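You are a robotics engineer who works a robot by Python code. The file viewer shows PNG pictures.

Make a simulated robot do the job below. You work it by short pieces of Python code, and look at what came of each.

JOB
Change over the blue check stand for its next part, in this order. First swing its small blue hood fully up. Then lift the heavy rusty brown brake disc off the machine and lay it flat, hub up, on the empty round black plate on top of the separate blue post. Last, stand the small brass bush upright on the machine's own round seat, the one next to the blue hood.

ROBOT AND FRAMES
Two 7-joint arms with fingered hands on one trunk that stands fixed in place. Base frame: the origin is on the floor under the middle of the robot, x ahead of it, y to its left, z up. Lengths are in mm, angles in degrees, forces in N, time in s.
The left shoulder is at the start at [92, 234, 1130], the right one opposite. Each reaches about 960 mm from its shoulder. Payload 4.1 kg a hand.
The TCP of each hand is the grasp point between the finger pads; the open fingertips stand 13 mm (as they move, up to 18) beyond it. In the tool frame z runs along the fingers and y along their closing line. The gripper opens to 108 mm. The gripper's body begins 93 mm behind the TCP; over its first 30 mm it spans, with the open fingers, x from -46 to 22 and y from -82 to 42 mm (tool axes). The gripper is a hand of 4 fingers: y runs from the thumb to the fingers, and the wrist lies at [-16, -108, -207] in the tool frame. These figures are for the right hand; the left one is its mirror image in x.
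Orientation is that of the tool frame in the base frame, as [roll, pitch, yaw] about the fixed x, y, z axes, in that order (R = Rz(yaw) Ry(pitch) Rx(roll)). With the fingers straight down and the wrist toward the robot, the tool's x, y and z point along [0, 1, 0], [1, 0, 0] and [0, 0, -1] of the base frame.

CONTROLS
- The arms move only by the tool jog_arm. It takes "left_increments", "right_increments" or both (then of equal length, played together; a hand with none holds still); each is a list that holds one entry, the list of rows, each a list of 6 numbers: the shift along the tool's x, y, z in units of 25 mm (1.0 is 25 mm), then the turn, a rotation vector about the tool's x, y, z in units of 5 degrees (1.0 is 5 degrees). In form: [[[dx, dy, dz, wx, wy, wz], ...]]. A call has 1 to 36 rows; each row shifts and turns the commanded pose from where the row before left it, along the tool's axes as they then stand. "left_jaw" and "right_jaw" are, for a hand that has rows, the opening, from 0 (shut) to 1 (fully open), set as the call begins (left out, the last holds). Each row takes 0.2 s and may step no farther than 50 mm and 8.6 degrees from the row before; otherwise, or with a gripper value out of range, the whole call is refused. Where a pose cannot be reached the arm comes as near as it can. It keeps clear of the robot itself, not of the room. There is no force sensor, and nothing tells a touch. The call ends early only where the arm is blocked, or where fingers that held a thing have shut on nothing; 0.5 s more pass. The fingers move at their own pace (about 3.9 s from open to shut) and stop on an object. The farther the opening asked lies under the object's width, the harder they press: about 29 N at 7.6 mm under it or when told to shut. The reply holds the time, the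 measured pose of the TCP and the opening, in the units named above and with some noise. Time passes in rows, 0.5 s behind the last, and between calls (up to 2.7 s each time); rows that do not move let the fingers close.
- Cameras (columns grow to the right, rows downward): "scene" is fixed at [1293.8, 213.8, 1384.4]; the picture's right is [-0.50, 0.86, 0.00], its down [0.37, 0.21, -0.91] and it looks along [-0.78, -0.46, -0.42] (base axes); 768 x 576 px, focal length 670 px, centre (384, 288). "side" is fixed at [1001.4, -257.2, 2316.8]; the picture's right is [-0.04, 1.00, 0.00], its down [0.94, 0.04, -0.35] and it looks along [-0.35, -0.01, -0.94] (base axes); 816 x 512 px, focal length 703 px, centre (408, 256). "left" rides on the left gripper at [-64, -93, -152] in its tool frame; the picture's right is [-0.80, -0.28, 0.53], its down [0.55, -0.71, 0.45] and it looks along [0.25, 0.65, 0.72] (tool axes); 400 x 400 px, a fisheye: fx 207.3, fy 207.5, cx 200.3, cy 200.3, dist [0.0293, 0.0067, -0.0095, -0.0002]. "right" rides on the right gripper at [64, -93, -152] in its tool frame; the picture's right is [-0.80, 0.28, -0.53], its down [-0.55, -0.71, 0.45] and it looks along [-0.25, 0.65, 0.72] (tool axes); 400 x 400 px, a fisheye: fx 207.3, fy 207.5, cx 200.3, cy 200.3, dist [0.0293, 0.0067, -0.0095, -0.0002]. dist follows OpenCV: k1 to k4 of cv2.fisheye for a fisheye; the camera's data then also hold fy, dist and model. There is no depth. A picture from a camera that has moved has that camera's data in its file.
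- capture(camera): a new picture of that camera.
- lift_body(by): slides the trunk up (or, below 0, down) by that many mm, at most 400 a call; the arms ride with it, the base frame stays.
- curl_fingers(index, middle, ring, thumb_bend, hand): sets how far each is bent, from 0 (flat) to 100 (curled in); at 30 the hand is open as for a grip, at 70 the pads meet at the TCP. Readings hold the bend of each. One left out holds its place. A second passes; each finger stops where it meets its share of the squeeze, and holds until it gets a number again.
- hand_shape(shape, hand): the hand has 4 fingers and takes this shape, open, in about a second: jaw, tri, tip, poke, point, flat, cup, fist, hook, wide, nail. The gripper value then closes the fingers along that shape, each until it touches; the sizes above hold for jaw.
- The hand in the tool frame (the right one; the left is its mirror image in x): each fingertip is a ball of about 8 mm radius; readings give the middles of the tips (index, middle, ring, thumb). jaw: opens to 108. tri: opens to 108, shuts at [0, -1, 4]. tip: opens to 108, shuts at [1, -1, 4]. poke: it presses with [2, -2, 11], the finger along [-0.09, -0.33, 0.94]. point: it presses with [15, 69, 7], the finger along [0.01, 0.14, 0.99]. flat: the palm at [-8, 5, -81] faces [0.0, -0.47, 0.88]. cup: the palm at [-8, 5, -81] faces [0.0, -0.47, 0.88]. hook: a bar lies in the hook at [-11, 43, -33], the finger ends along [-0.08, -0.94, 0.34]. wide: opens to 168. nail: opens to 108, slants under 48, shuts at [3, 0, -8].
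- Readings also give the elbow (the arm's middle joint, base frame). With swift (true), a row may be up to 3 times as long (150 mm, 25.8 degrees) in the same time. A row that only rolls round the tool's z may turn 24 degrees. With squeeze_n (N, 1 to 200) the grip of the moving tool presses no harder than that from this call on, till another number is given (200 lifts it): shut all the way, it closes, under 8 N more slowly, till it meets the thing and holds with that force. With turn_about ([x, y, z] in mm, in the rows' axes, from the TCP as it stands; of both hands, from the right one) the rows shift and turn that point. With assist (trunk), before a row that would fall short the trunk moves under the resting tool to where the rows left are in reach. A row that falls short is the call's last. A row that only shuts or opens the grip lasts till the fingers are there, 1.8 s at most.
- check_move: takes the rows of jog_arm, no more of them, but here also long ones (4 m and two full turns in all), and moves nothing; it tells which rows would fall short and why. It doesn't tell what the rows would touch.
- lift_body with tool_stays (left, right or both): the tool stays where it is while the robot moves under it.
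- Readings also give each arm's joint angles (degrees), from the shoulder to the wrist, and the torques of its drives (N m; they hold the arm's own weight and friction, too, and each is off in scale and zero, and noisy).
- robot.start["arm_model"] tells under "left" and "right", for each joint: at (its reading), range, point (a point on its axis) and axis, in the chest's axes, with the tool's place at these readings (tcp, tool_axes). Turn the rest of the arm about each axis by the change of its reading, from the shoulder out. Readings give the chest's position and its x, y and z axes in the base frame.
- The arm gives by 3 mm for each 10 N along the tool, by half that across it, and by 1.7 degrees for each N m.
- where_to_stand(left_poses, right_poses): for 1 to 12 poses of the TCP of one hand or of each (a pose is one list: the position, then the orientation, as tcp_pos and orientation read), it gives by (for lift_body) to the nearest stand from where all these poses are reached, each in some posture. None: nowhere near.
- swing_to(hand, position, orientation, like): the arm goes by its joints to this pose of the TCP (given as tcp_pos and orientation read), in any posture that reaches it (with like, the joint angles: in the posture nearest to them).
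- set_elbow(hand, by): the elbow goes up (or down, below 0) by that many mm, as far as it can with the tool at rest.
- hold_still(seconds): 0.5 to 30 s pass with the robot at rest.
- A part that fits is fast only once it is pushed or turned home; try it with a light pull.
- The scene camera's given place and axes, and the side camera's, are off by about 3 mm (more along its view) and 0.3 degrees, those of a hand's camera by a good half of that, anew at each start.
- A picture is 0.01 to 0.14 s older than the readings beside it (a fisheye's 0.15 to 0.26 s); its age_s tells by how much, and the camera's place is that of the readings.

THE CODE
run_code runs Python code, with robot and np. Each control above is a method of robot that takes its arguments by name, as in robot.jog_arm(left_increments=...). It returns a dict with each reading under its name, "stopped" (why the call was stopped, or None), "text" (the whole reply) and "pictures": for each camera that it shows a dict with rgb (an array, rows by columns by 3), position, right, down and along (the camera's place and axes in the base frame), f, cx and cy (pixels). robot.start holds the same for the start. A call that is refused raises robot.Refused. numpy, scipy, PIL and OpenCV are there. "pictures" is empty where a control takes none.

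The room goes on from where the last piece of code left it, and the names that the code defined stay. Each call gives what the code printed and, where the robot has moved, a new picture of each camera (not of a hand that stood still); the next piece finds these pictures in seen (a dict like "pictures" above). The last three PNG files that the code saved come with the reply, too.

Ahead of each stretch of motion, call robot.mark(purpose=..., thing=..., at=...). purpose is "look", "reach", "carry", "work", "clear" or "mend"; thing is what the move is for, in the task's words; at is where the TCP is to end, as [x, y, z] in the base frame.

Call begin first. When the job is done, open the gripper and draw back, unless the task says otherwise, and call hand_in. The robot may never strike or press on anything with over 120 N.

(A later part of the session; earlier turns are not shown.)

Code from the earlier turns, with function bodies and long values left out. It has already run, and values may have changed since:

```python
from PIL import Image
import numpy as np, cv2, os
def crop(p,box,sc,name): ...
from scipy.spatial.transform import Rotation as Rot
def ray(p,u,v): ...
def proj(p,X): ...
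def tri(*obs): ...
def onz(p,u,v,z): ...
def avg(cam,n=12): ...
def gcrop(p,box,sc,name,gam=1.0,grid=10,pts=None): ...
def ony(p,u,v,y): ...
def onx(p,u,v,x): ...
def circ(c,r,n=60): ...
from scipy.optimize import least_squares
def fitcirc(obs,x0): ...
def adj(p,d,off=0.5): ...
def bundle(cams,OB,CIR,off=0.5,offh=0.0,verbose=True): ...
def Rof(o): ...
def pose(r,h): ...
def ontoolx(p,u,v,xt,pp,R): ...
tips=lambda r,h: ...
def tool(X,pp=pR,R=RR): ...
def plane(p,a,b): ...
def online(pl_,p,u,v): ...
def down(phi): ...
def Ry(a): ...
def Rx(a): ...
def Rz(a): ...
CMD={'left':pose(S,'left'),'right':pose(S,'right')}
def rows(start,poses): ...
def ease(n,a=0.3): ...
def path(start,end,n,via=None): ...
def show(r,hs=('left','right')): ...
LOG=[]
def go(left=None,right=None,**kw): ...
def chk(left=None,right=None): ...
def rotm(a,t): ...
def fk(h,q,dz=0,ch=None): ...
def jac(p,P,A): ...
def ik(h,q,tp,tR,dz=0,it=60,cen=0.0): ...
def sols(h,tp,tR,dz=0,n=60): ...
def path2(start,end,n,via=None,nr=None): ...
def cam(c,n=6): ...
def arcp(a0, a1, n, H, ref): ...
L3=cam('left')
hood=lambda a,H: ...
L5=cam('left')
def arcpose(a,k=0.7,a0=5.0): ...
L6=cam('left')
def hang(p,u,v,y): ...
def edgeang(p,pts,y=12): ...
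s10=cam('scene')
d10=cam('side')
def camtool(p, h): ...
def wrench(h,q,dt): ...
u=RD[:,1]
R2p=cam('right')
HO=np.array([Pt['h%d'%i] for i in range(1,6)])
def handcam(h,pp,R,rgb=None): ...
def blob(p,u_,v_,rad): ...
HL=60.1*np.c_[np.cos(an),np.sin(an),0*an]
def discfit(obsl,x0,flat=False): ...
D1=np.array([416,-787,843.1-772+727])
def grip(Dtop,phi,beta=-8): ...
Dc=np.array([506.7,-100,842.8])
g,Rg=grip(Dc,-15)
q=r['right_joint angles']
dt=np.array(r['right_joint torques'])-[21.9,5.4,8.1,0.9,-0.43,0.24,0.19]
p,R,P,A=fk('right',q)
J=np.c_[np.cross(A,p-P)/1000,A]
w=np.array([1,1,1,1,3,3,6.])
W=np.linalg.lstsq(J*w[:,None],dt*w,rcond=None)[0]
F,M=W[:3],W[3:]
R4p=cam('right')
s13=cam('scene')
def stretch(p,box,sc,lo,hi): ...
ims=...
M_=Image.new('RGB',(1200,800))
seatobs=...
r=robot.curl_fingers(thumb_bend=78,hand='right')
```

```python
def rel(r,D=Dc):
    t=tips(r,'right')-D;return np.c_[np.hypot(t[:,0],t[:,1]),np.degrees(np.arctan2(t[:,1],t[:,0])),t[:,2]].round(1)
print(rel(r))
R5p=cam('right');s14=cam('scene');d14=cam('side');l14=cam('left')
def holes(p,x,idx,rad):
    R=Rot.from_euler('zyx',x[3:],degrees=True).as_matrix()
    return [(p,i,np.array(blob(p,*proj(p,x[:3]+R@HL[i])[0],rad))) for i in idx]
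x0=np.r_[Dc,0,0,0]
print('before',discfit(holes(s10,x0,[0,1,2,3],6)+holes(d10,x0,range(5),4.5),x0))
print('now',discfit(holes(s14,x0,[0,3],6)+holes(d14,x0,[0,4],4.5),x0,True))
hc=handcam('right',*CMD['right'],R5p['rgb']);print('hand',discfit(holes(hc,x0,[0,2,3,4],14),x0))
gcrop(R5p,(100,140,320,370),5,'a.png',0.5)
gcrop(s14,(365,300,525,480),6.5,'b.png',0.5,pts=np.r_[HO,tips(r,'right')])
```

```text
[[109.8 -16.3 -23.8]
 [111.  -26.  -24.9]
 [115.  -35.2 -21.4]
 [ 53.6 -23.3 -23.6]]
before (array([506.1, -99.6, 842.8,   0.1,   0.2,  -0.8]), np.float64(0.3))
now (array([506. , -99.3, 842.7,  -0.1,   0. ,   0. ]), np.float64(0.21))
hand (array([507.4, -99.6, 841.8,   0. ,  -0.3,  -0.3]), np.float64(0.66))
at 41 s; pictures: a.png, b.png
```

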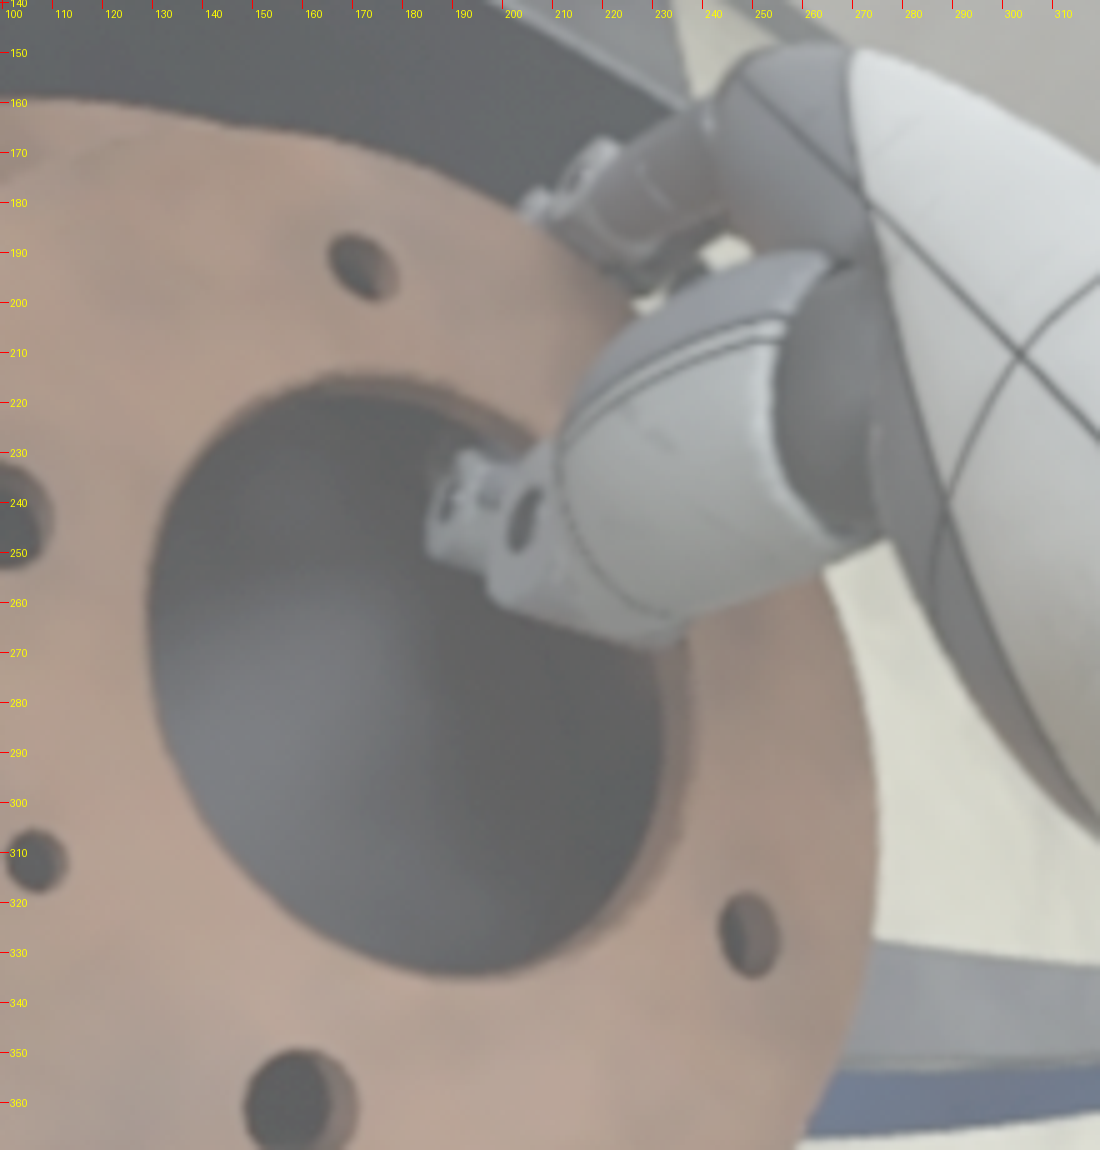

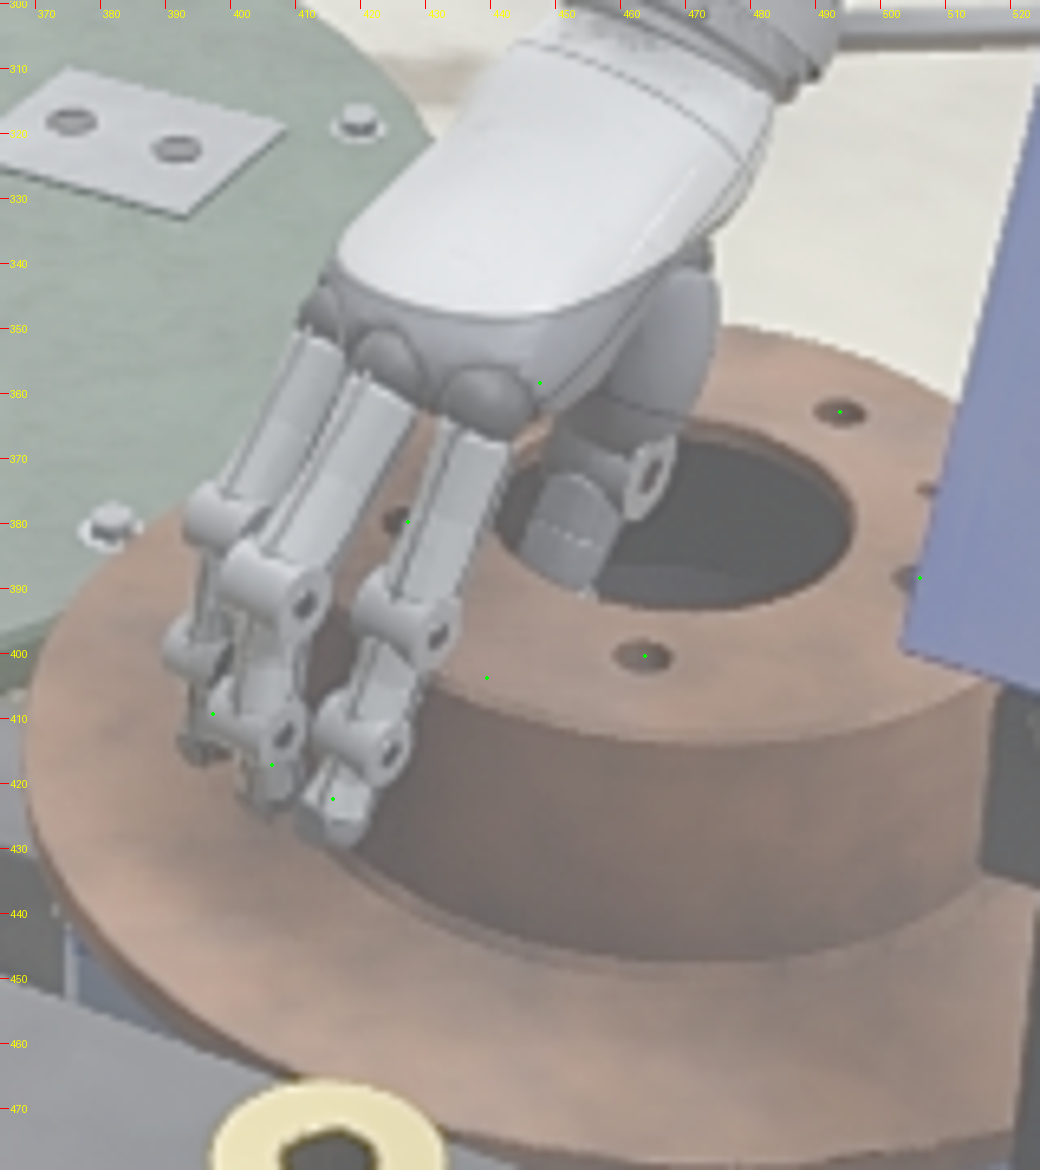

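```python
Dh=np.array([507.3,-99.7,842.0])
def grip(Dtop,phi,beta=-4,ey=-10.5,ez=-36.5,ex=2):
    R0=down(phi);R=R0@Rx(beta)
    edge=np.array(Dtop,float)+R0@np.array([-6,41.0,6.5])
    return edge-R@np.array([ex,ey,ez]),R
def clear(P,a,b,rr,zz):
    t=np.linspace(0,1,40)[:,None];X=(np.array(a)*(1-t)+np.array(b)*t)@P[1].T+P[0]-Dh
    return np.hypot(np.hypot(X[:,0],X[:,1])-rr,X[:,2]-zz).min().round(1)
g2=grip(Dh,-15)
for P in (CMD['right'],(g,Rg),g2):
    print(P[0].round(1),'thumb',clear(P,[3,-28,-51],[3,-9.5,-20.5],41.5,-6.5),clear(P,[3,-9.5,-20.5],[3.6,6.9,-4.6],41.5,-6.5),'index',clear(P,[12,49,-40],[10,57,-13],87,0),clear(P,[14,30,-87],[12,49,-40],87,0),'tipz',(P[0]+P[1]@[3.6,6.9,-4.6])[2].round(1),(P[0]+P[1]@[-8,38,9])[2].round(1))
```

```text
[ 549.4 -121.8  812. ] thumb 8.0 7.6 index 8.9 16.6 tipz 817.5 808.4
[ 558.1 -124.1  798. ] thumb 9.8 18.6 index 11.6 11.0 tipz 803.5 794.4
[ 557.4 -121.4  799.8] thumb 7.6 16.0 index 13.2 12.4 tipz 804.9 793.5
at 41 s; pictures: none, as the robot has not moved
```

```python
g2=grip(Dh,-15,ey=-11.5)
robot.mark(purpose='reach',thing='rusty brown brake disc',at=g2[0].round().tolist())
r=go(right=path(CMD['right'],g2,4));rfree=r;print(g2[0],rel(r))
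assert not r['stopped'] and abs(r['right_tcp_pos'][2]-g2[0][2])<4
r=robot.curl_fingers(index=70,middle=70,ring=70,thumb_bend=100,hand='right');show(r,['right']);LOG.append(r);print(rel(r))
R6p=cam('right');s15=cam('scene');d15=cam('side')
print('now',discfit(holes(s15,x0,[0,3],6)+holes(d15,x0,[0,4],4.5),x0,True))
hc=handcam('right',*CMD['right'],R6p['rgb']);print('hand',discfit(holes(hc,x0,[0,2,4],14),x0,True))
gcrop(R6p,(100,140,320,370),5,'a.png',0.5)
gcrop(s15,(365,300,525,480),6.5,'b.png',0.5,pts=np.r_[HO,tips(r,'right')])
```

```text
t 42.2 stopped None chest [5.4, 1.7, 1111.1]
right {'tcp_pos': [557.2, -121.5, 802.1], 'orientation': [175.7, 0.1, 75.4], 'gripper_width': 43.2, 'shape': 'fingers', 'bend': [30.0, 30.0, 30.0, 80.0], 'fingertips': [[9.3, 61.1, 3.6], [-9.7, 62.1, 4.2], [-28.2, 61.6, 0.6], [2.9, 3.6, -0.9]], 'joint angles': [72.5, 48.6, -76.4, 119.1, -140.4, 91.6, -78.5], 'joint torques': [23.43, 9.03, 8.86, -1.32, -1.46, 0.7, 0.14], 'elbow': [418.9, -429.0, 1086.3]}
[ 558.37284928 -121.66713816  799.89111161] [[115.5 -14.  -39.7]
 [117.9 -23.3 -40.2]
 [121.3 -32.  -36.6]
 [ 58.  -19.7 -39.5]]
t 43.5 stopped None chest [5.1, -0.0, 1111.7]
right {'tcp_pos': [559.5, -121.7, 797.1], 'orientation': [173.3, 0.3, 74.7], 'gripper_width': 19.5, 'shape': 'fingers', 'bend': [45.0, 48.0, 53.0, 98.0], 'fingertips': [[17.2, 39.8, 5.7], [-7.9, 34.3, 7.4], [-28.4, 27.7, 3.5], [8.0, 19.5, -21.2]], 'joint angles': [72.3, 47.8, -77.4, 120.1, -143.5, 93.4, -76.7], 'joint torques': [28.38, 7.74, 13.68, 1.21, -0.02, 0.19, 0.54], 'elbow': [423.3, -425.0, 1081.1]}
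[[ 97.4  -9.3 -46.8]
 [ 92.8 -24.6 -49. ]
 [ 91.7 -38.  -45.8]
 [ 73.6 -14.4 -22.4]]
now (array([506.1, -99.4, 842.6,  -0. ,   0. ,   0. ]), np.float64(0.25))
hand (array([ 509.2, -101.9,  846.1,    0.6,    0. ,    0. ]), np.float64(1.9))
at 43 s; pictures: scene, right, side, a.png, b.png
```

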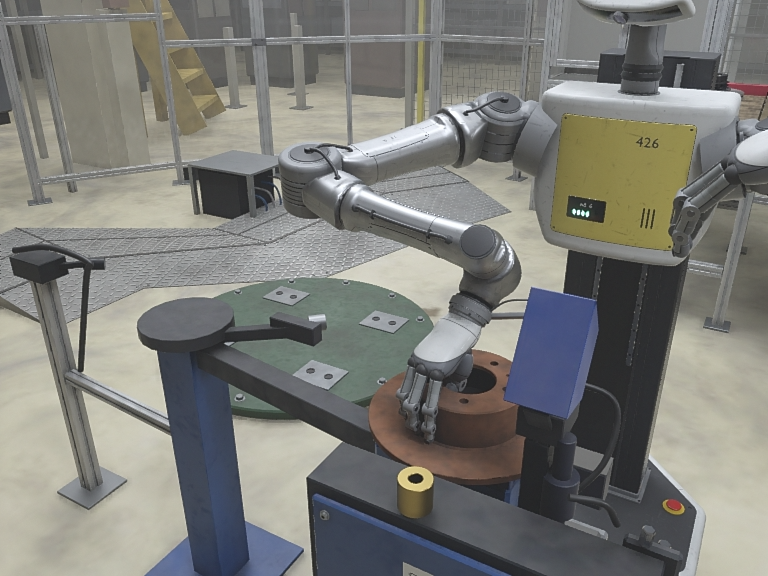

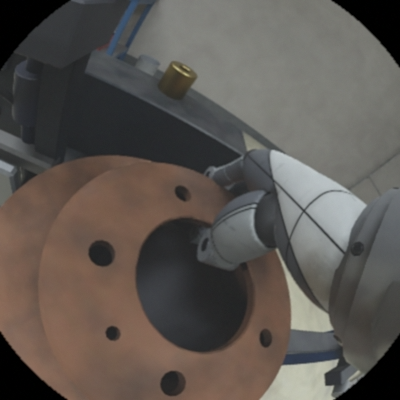

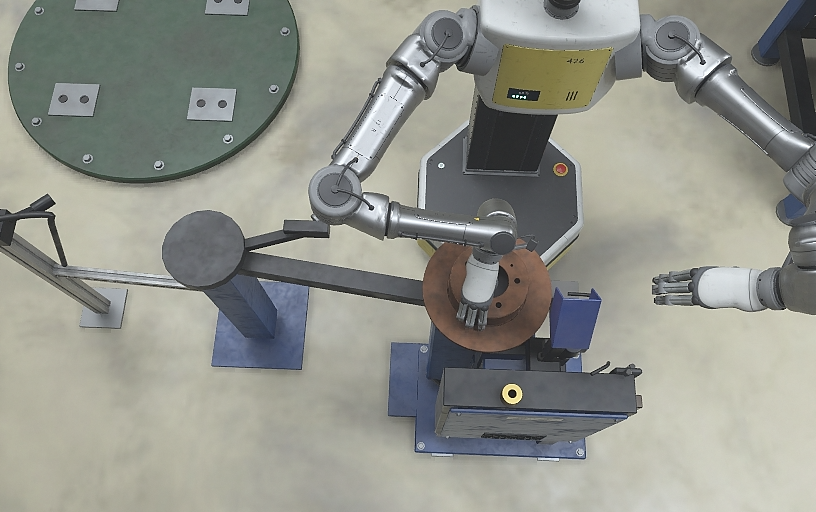

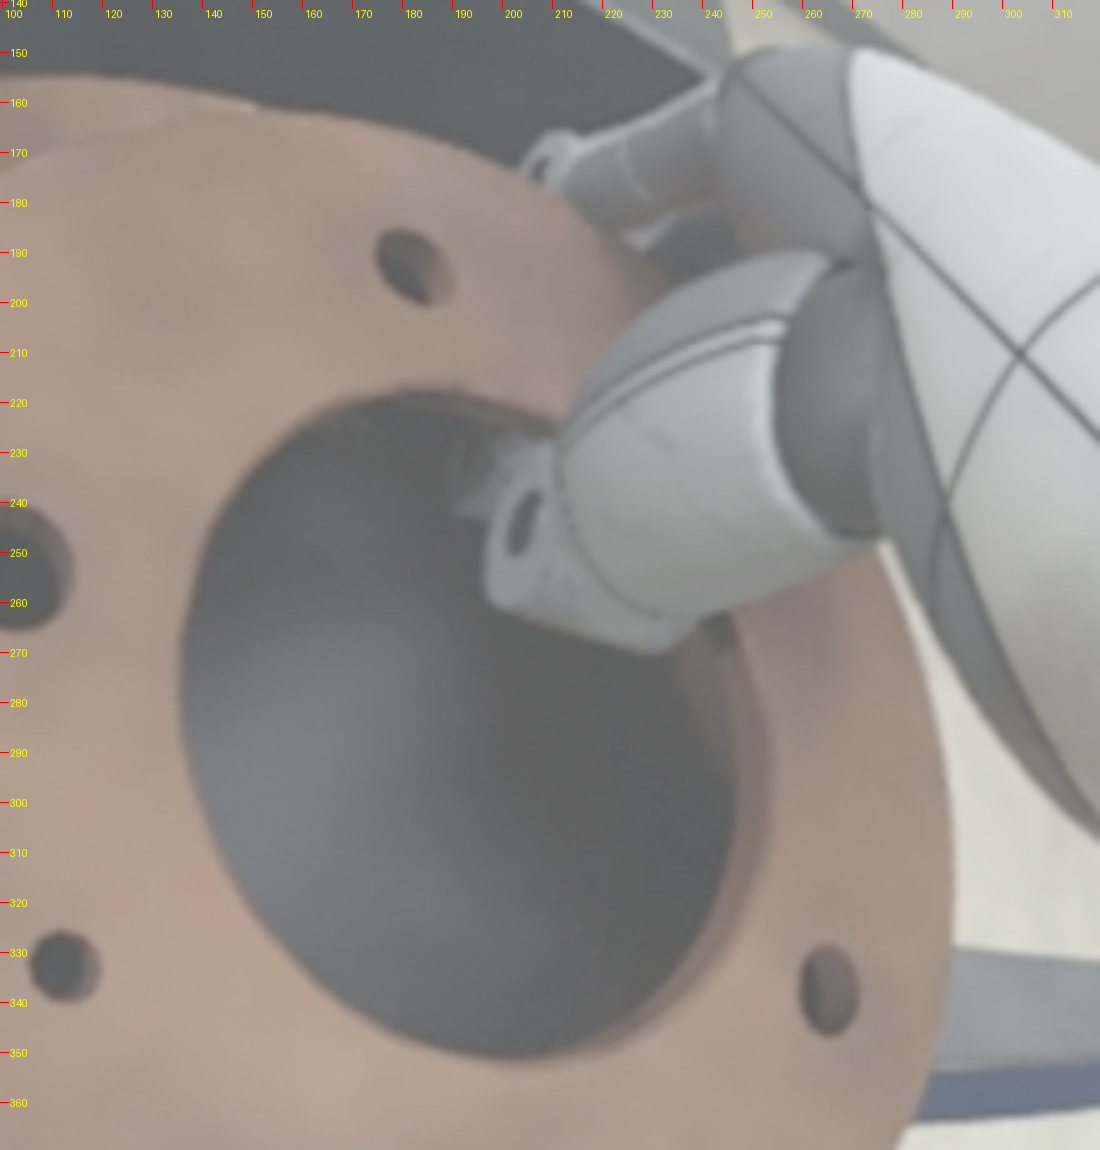

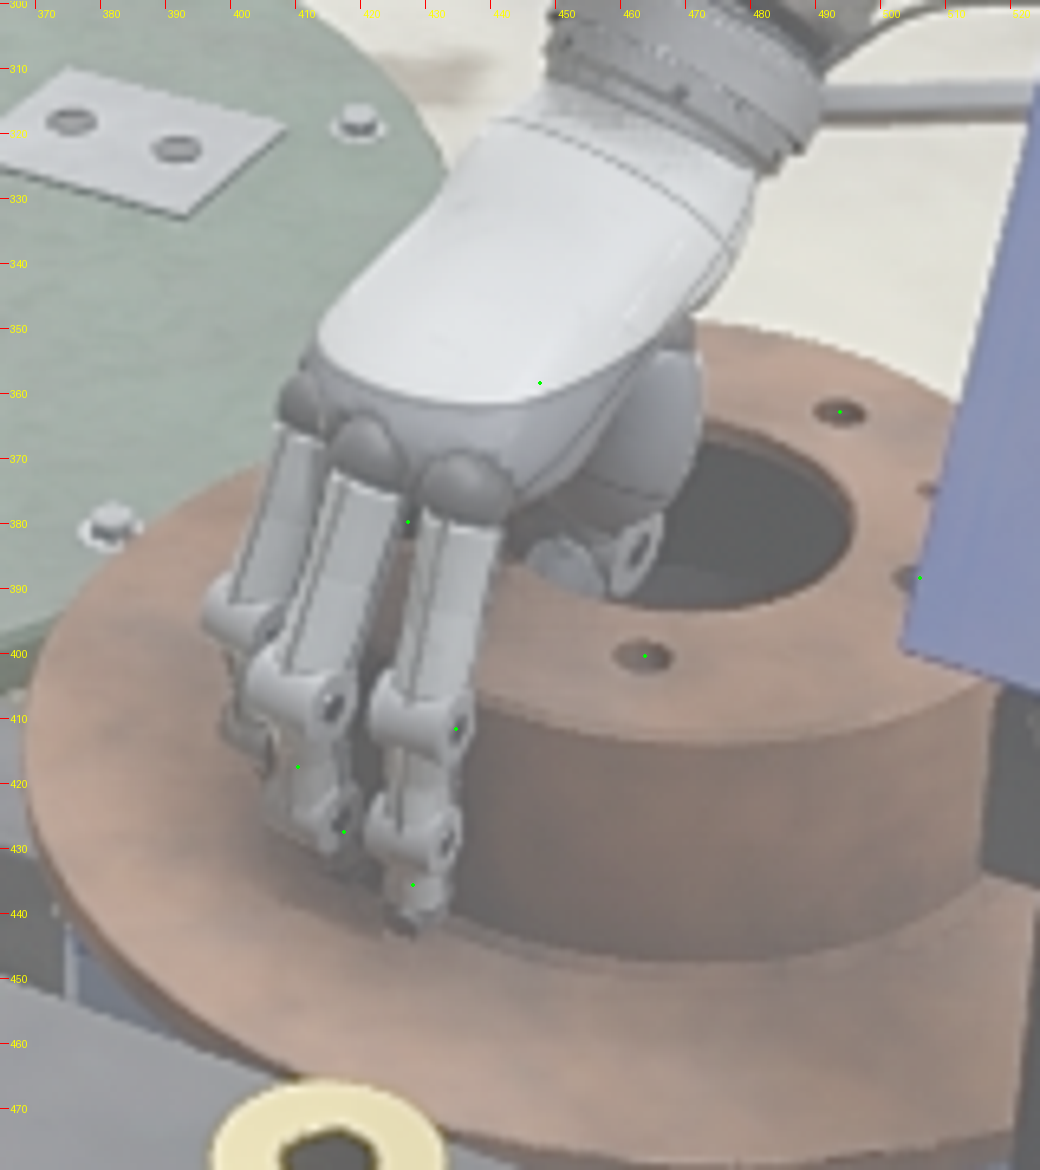

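```python
up=(g2[0]+[0,0,18],g2[1])
robot.mark(purpose='carry',thing='rusty brown brake disc',at=grip(D1,-70,ey=-11.5)[0].round().tolist())
r=go(right=path(CMD['right'],up,6));print(up[0])
def load(r,free):
    q=r['right_joint angles'];dt=np.array(r['right_joint torques'])-free
    p,R,P,A=fk('right',q);J=np.c_[np.cross(A,p-P)/1000,A];w=np.array([1,1,1,1,3,3,6.])
    return np.linalg.lstsq(J*w[:,None],dt*w,rcond=None)[0].round(2)
free=np.array([22.2,5.7,8.2,1.4,-0.4,0.3,0.18])
print(load(r,free))
R7p=cam('right');s16=cam('scene');d16=cam('side');l16=cam('left')
hc=handcam('right',*pose(r,'right'),R7p['rgb'])
gcrop(R7p,(60,130,320,400),4,'a.png',0.6)
gcrop(s16,(355,300,545,510),5.5,'b.png',0.5,pts=np.r_[HO,circ([506,-100,772],147)])
```

```text
t 45.1 stopped None chest [9.5, 1.0, 1111.4]
right {'tcp_pos': [558.7, -122.3, 802.4], 'orientation': [173.6, 0.6, 74.8], 'gripper_width': 18.1, 'shape': 'fingers', 'bend': [48.0, 48.0, 53.0, 95.0], 'fingertips': [[15.2, 35.1, 5.8], [-9.4, 34.2, 9.5], [-28.4, 27.7, 3.5], [7.5, 18.2, -22.4]], 'joint angles': [73.0, 48.0, -77.3, 120.7, -142.6, 94.1, -76.7], 'joint torques': [46.6, 11.9, 27.14, 2.37, -3.26, 1.18, 0.78], 'elbow': [420.0, -423.1, 1087.2]}
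[ 558.37284928 -121.66713816  817.89111161]
[ 4.28 -1.72 56.29  0.71  2.86 -0.  ]
at 45 s; pictures: scene, right, side, a.png, b.png
```

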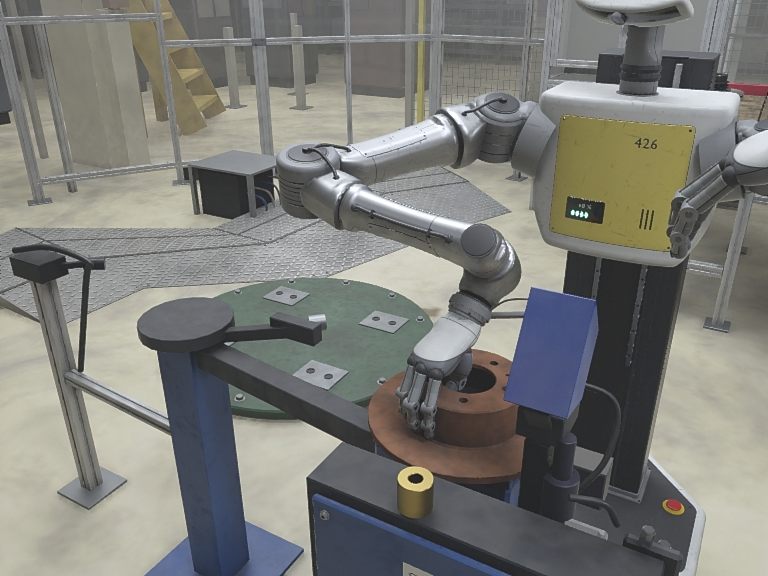

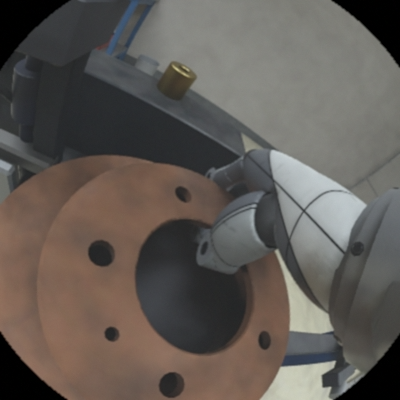

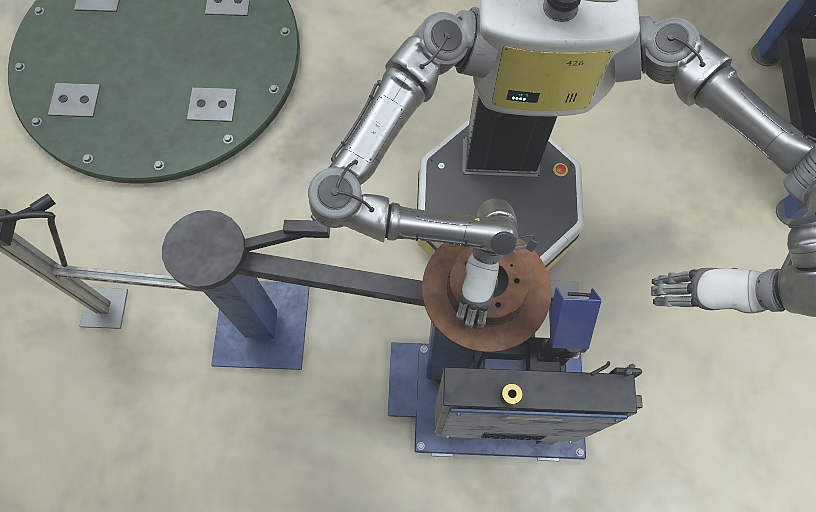

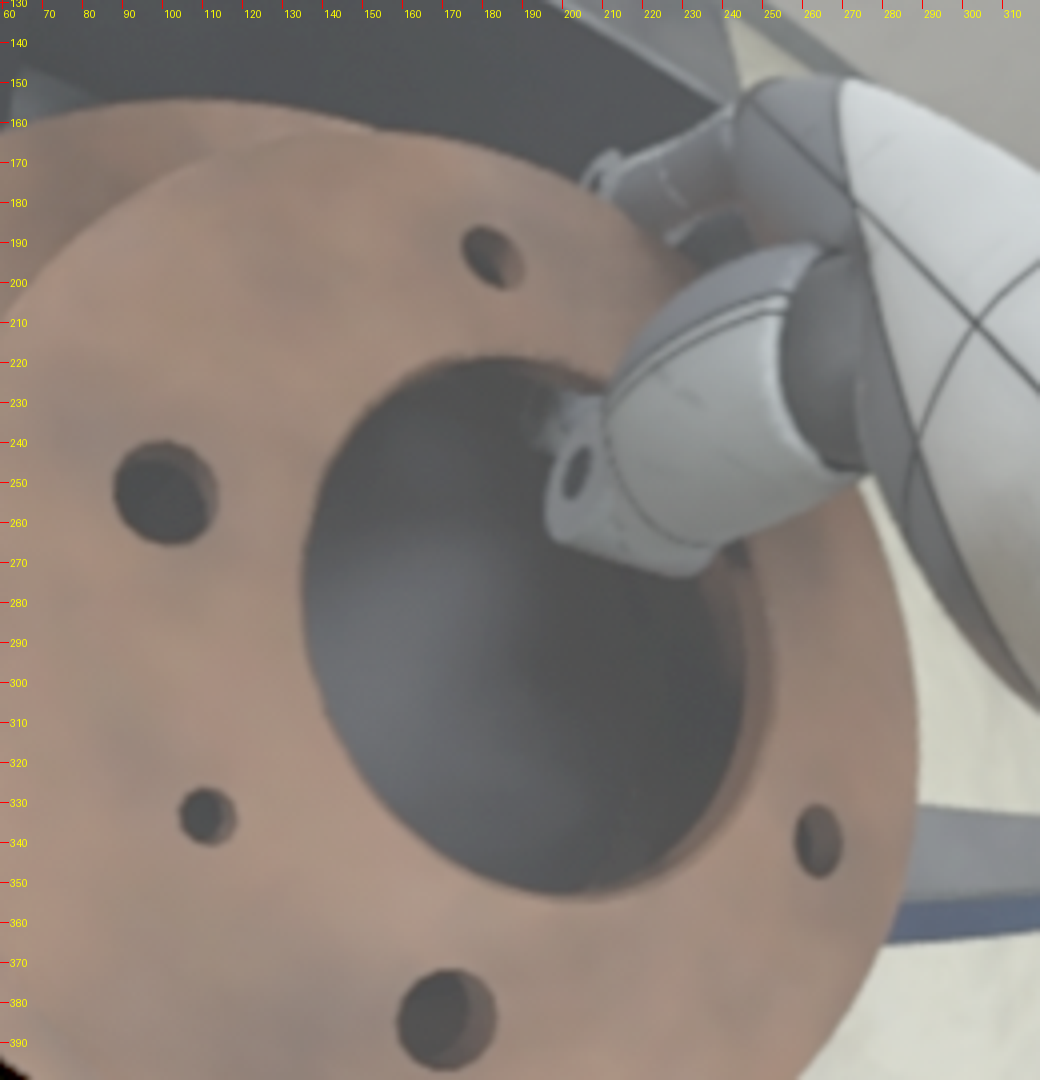

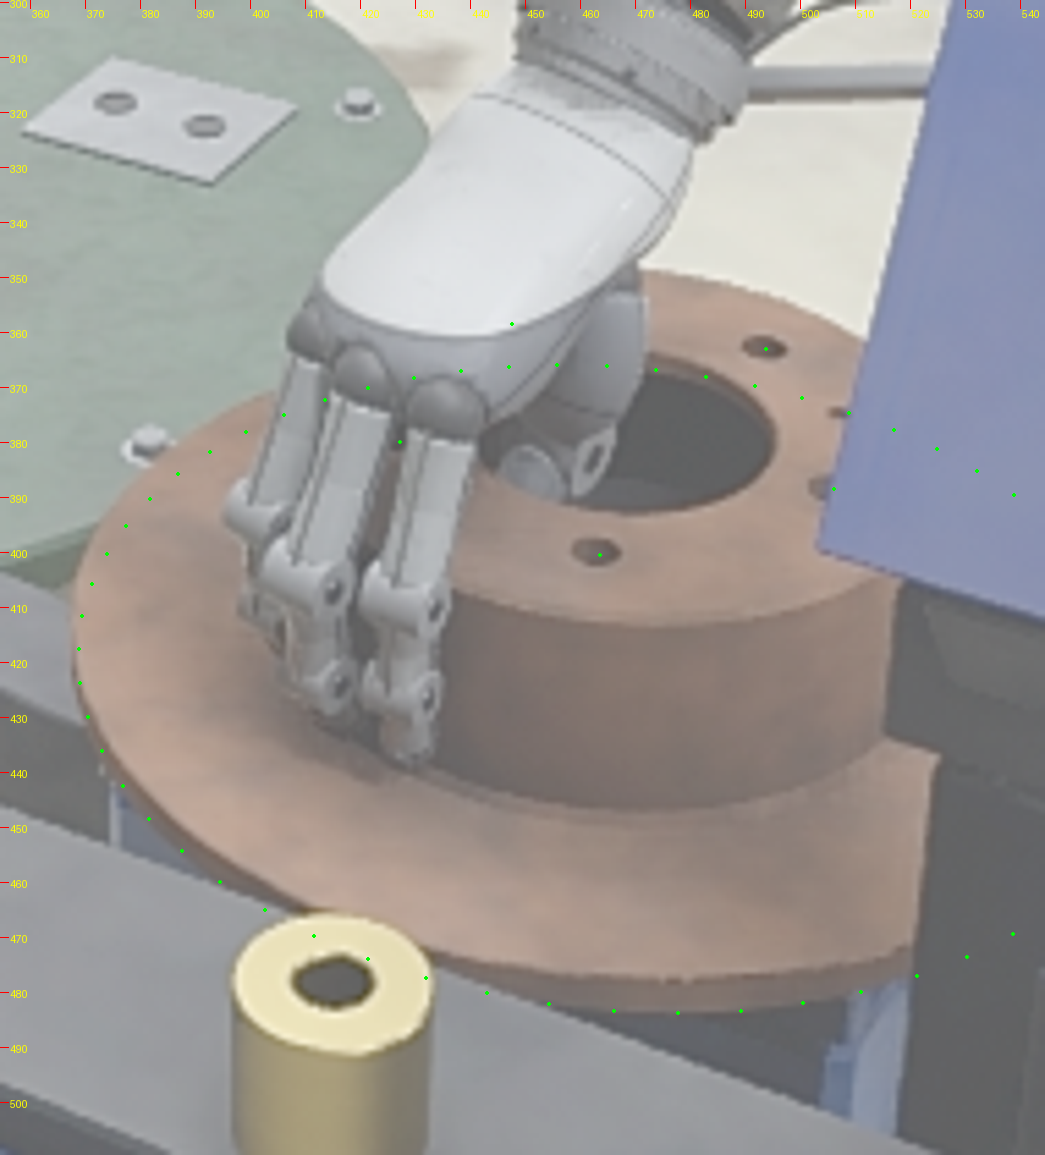

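```python
FR={'left':[([83.9,52.3,-34.2,108.2,69.6,-111.4,61.6],[16.3,6.47,6.12,-0.53,-0.8,0.45,-0.14]),
([67.9,29.4,-35.3,73.8,107.0,-99.0,-23.2],[19.46,5.99,6.16,3.14,0.24,0.57,-0.17]),
([66.4,33.0,-34.6,86.0,101.3,-93.7,-22.5],[18.47,6.23,6.37,3.02,0.03,0.63,-0.19]),
([47.4,42.2,-41.3,134.2,49.7,-74.2,-17.6],[13.95,5.9,6.41,2.32,-0.71,0.96,-0.11]),
([71.1,35.4,-32.5,87.9,108.8,-97.2,-15.0],[18.14,6.66,6.75,2.11,0.09,0.63,-0.2]),
([81.5,57.7,-34.8,82.4,125.0,-103.7,-27.5],[17.34,6.73,6.23,0.02,0.06,0.54,-0.12])],
'right':[([12.8,122.7,11.3,101.8,-64.8,69.7,-159.0],[9.09,14.13,7.4,-5.4,0.48,-0.5,0.15]),
([80.1,51.3,-68.5,120.4,-124.4,96.7,-82.3],[22.77,5.93,8.62,0.08,-0.22,0.28,0.15]),
([76.2,50.7,-73.9,122.8,-138.6,95.5,-78.5],[21.91,5.61,8.2,0.51,-0.43,0.24,0.19])]}
def gfeat(h,q):
    p,R,P,A=fk(h,q);hand=p+R@[0,-20,-110]
    F=np.zeros((7,3))
    for k,(X,n) in enumerate([(P[3],3),(P[5],5),(hand,7)]):F[:n,k]=np.cross(A,X-P)[:n,2]*9.81e-3
    return F
def res(x):
    m=x[:3];o=[]
    for i,h in enumerate(FR):
        s=x[3+8*i:7+8*i];b=x[7+8*i:11+8*i]
        for q,t in FR[h]:
            gq=gfeat(h,q)@m;o+=list(((1+s)*gq[:4]+b-t[:4])/.4)+list((gq[4:]-t[4:])/.3)
        o+=list(s/.1)+list(b/1.5)
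    return o
f=least_squares(res,np.r_[2,1.5,.8,np.zeros(16)]);print(f.x.round(2),f.cost);MS=f.x[:3]
for h in FR:
    for q,t in FR[h]:print(h,(gfeat(h,q)@MS).round(1),t)
ob=holes(s16,x0,[0,3],6)+holes(d16,x0,[0,4],4.5);print(discfit(ob,x0),discfit(holes(s15,x0,[0,3],6)+holes(d15,x0,[0,4],4.5),x0))
for rr,im in((LOG[-2],R6p),(LOG[-1],R7p)):
    hc=handcam('right',*pose(rr,'right'),im['rgb']);print(discfit(holes(hc,x0,[0,2,4],15)+holes(hc,x0,[3],14),x0))
# can the left hand reach the disc's rim at the plate?
for o in ([90,0,0],[127,0,0],[53,0,0],[90,90,0]):
    print(o,robot.where_to_stand(left_poses=[[450,-655,735]+o])['text'][:200])
```

```text
[ 3.36  0.84  1.05 -0.14 -0.01 -0.01  0.06 -0.6  -0.32 -0.37 -0.05  0.12  0.07  0.04  0.13  1.82 -0.62  0.97 -0.04] 22.094701464682753
left [20.   6.4  6.6 -0.4 -1.5  0.6  0.1] [16.3, 6.47, 6.12, -0.53, -0.8, 0.45, -0.14]
left [23.2  6.7  6.5  3.   0.2  0.4  0. ] [19.46, 5.99, 6.16, 3.14, 0.24, 0.57, -0.17]
left [22.4  6.7  7.   2.6 -0.1  0.6  0.1] [18.47, 6.23, 6.37, 3.02, 0.03, 0.63, -0.19]
left [16.7  6.5  6.9  2.4 -1.3  0.9  0.2] [13.95, 5.9, 6.41, 2.32, -0.71, 0.96, -0.11]
left [22.3  6.8  7.   2.  -0.1  0.7  0.1] [18.14, 6.66, 6.75, 2.11, 0.09, 0.63, -0.2]
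left [20.3  7.2  6.8  0.4 -0.1  0.6  0.1] [17.34, 6.73, 6.23, 0.02, 0.06, 0.54, -0.12]
right [ 6.5 13.6  6.3 -4.3  1.  -0.9  0.1] [9.09, 14.13, 7.4, -5.4, 0.48, -0.5, 0.15]
right [18.3  6.   7.2 -0.2  0.  -0.   0.1] [22.77, 5.93, 8.62, 0.08, -0.22, 0.28, 0.15]
right [18.2  6.2  7.1  0.4 -0.2  0.1  0.1] [21.91, 5.61, 8.2, 0.51, -0.43, 0.24, 0.19]
(array([ 505.5, -100.3,  843.7,   -0.4,   -0. ,   -1.9]), np.float64(0.19)) (array([505.9, -99.4, 843. ,  -0. ,   0.3,  -1.6]), np.float64(0.15))
(array([ 508.4, -100.8,  840.9,    0.1,   -0.7,   -0.6]), np.float64(0.83))
(array([ 507. , -101.1,  846.4,   -0.3,   -0.2,   -0. ]), np.float64(0.84))
[90, 0, 0] by: None
[127, 0, 0] by: None
[53, 0, 0] by: None
[90, 90, 0] by: None
at 45 s; pictures: scene, side
```

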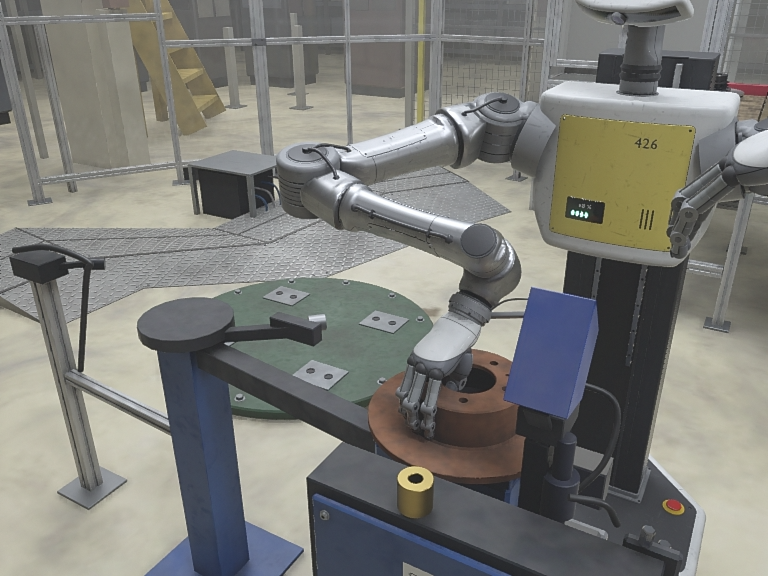

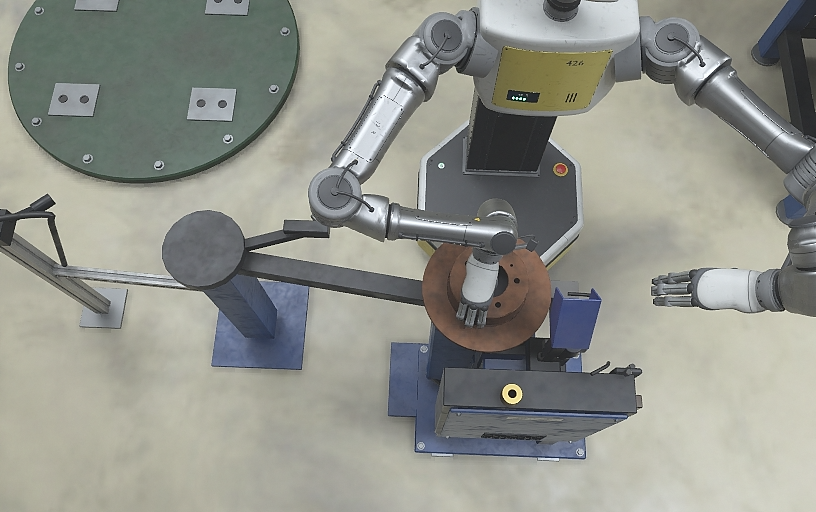

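```python
up=(g2[0]+[0,0,28],g2[1])
r=go(right=path(CMD['right'],up,4));print(up[0])
print(load(r,free))
R8p=cam('right');s17=cam('scene');d17=cam('side');l17=cam('left')
def inhand(im,prev):
    hc=handcam('right',*g2,im['rgb']);return discfit(holes(hc,prev,[0,2,4],15)+holes(hc,prev,[3],14),prev)
xh=inhand(R7p,np.r_[509,-102,846,0,0,0])[0];print(xh,inhand(R8p,xh))
x1=x0+[0,0,9,0,0,0]
print(discfit(holes(s17,x1,[0,3],7)+holes(d17,x1,[0,4],4.5),x1))
gcrop(R8p,(60,130,320,400),4,'a.png',0.6)
gcrop(s17,(355,300,545,510),5.5,'b.png',0.5,pts=np.r_[HO,circ([506,-100,772],147)])
```

```text
t 46.3 stopped None chest [10.0, 0.9, 1111.5]
right {'tcp_pos': [559.8, -123.3, 812.7], 'orientation': [172.4, 0.5, 74.9], 'gripper_width': 17.9, 'shape': 'fingers', 'bend': [47.0, 47.0, 52.0, 95.0], 'fingertips': [[15.3, 36.0, 5.5], [-8.5, 35.0, 9.5], [-29.0, 28.9, 4.8], [7.6, 15.6, -20.1]], 'joint angles': [74.0, 48.5, -77.0, 121.8, -142.5, 95.0, -76.5], 'joint torques': [47.02, 11.25, 28.17, 3.02, -3.14, 0.93, 0.89], 'elbow': [420.9, -423.9, 1094.5]}
[ 558.37284928 -121.66713816  827.89111161]
[ 2.22 -0.63 58.71  0.88  2.96  0.02]
[ 508.3 -101.6  846.3   -0.1    1.9    1.2] (array([ 507.6, -102.1,  841.9,   -0.2,   -0.2,    0.5]), np.float64(0.62))
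(array([ 505.7, -101.6,  851.1,   -0.2,   -3.5,   -2. ]), np.float64(0.19))
at 46 s; pictures: scene, right, side, a.png, b.png
```

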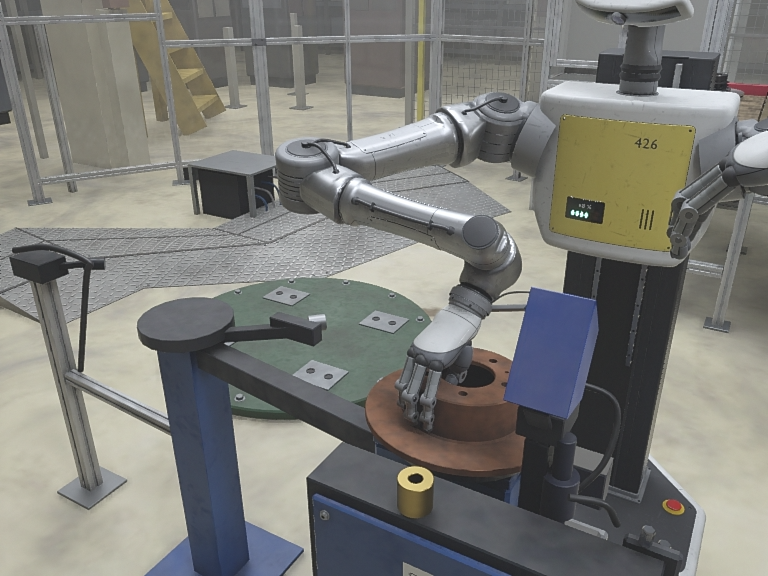

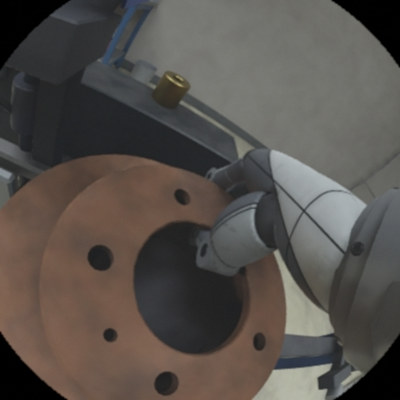

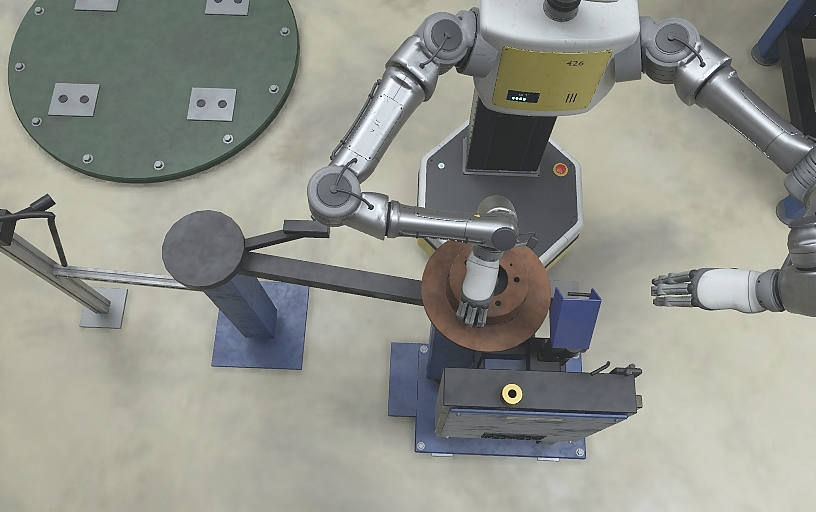

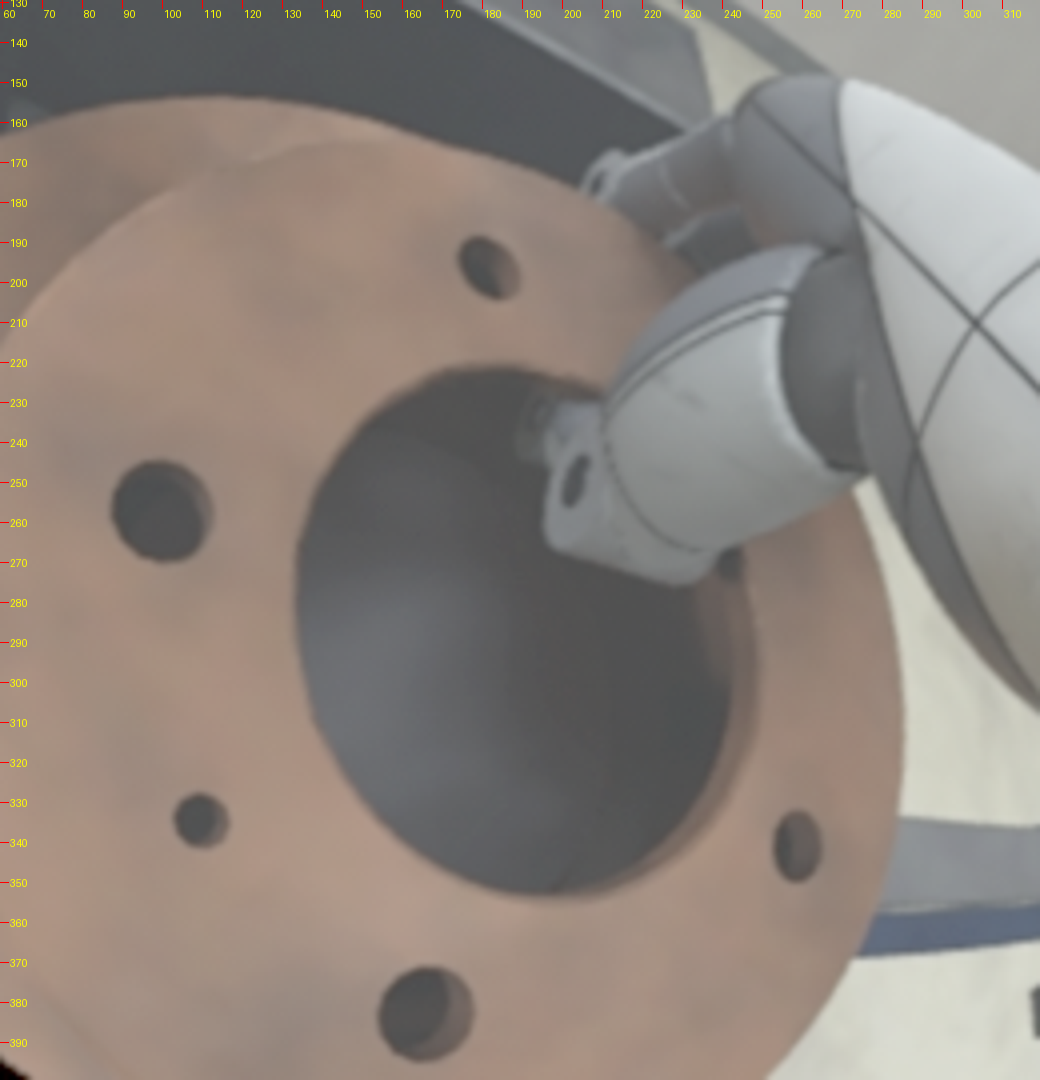

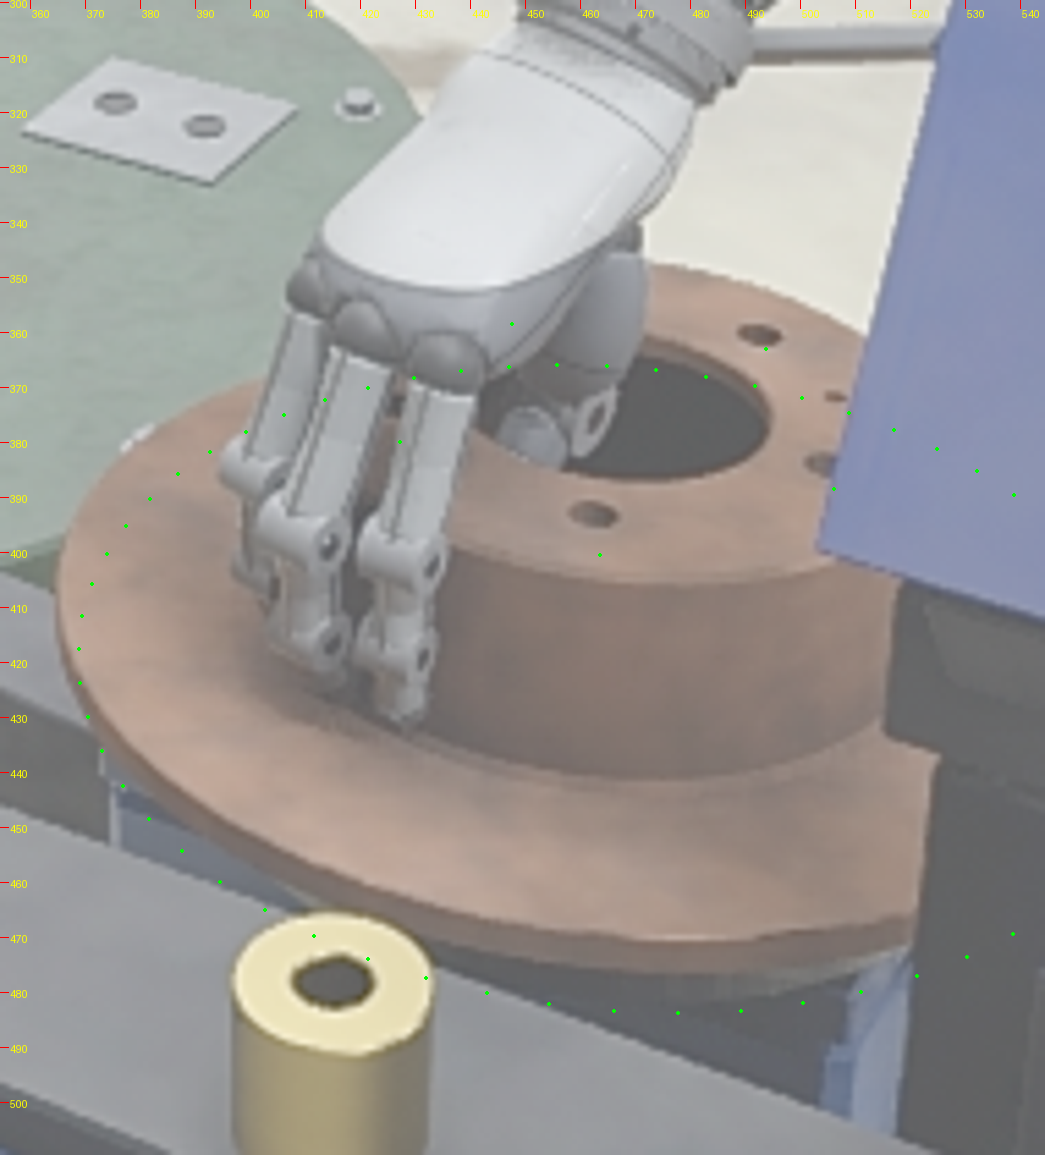

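```python
up=(g2[0]+[0,0,39],g2[1])
r=go(right=path(CMD['right'],up,4));print(up[0],load(r,free))
xh=np.array([507.6,-102.1,841.9,-.2,-.2,.5])
def track(im,prev):
    for _ in range(3):prev,e=inhand(im,prev)
    return prev,e
R9p=cam('right',3);xh,e=track(R9p,xh);print(xh,e)
r=robot.hold_still(seconds=1.5);show(r,['right'])
R10p=cam('right',3);xh,e=track(R10p,xh);print(xh,e)
s18=cam('scene');d18=cam('side')
x1=np.array([505.7,-101.6,861,0,-4,-2.])
print(discfit(holes(s18,x1,[0,3],7)+holes(d18,x1,[0,4],4.5),x1))
gcrop(R10p,(60,130,320,400),4,'a.png',0.6)
gcrop(s18,(355,300,545,510),5.5,'b.png',0.5,pts=np.r_[HO,circ([506,-100,772],147)])
```

```text
t 47.5 stopped None chest [10.0, 0.9, 1111.4]
right {'tcp_pos': [560.0, -121.8, 821.4], 'orientation': [172.5, 0.5, 74.9], 'gripper_width': 19.3, 'shape': 'fingers', 'bend': [46.0, 46.0, 51.0, 93.0], 'fingertips': [[14.6, 39.3, 6.6], [-8.3, 37.2, 10.3], [-30.1, 31.4, 4.6], [6.1, 14.2, -17.2]], 'joint angles': [74.8, 48.7, -76.4, 122.1, -141.3, 95.5, -76.7], 'joint torques': [48.25, 11.47, 29.71, 2.33, -3.2, 0.8, 0.93], 'elbow': [421.9, -425.4, 1099.1]}
[ 558.37284928 -121.66713816  838.89111161] [ 4.08  0.23 61.98  0.88  3.61 -0.06]
[ 507.6 -102.8  837.8    0.1   -2.3   -0.1] 0.58
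t 49.0 stopped None chest [10.0, 0.9, 1111.5]
right {'tcp_pos': [561.0, -123.9, 820.4], 'orientation': [172.7, 0.5, 74.9], 'gripper_width': 19.5, 'shape': 'fingers', 'bend': [46.0, 45.0, 51.0, 93.0], 'fingertips': [[14.6, 39.3, 6.6], [-8.3, 37.2, 10.3], [-30.1, 31.4, 4.6], [6.1, 14.2, -17.2]], 'joint angles': [74.8, 48.8, -76.3, 122.0, -141.1, 95.3, -76.9], 'joint torques': [47.35, 11.22, 28.89, 2.58, -3.02, 0.76, 0.95], 'elbow': [422.2, -424.6, 1098.5]}
[ 507.5 -103.   837.2    0.2   -2.8   -0.2] 0.48
(array([ 507.1, -100. ,  873. ,   -1.9,   -8.3,  -12.2]), np.float64(1.73))
at 49 s; pictures: scene, right, side, a.png, b.png
```

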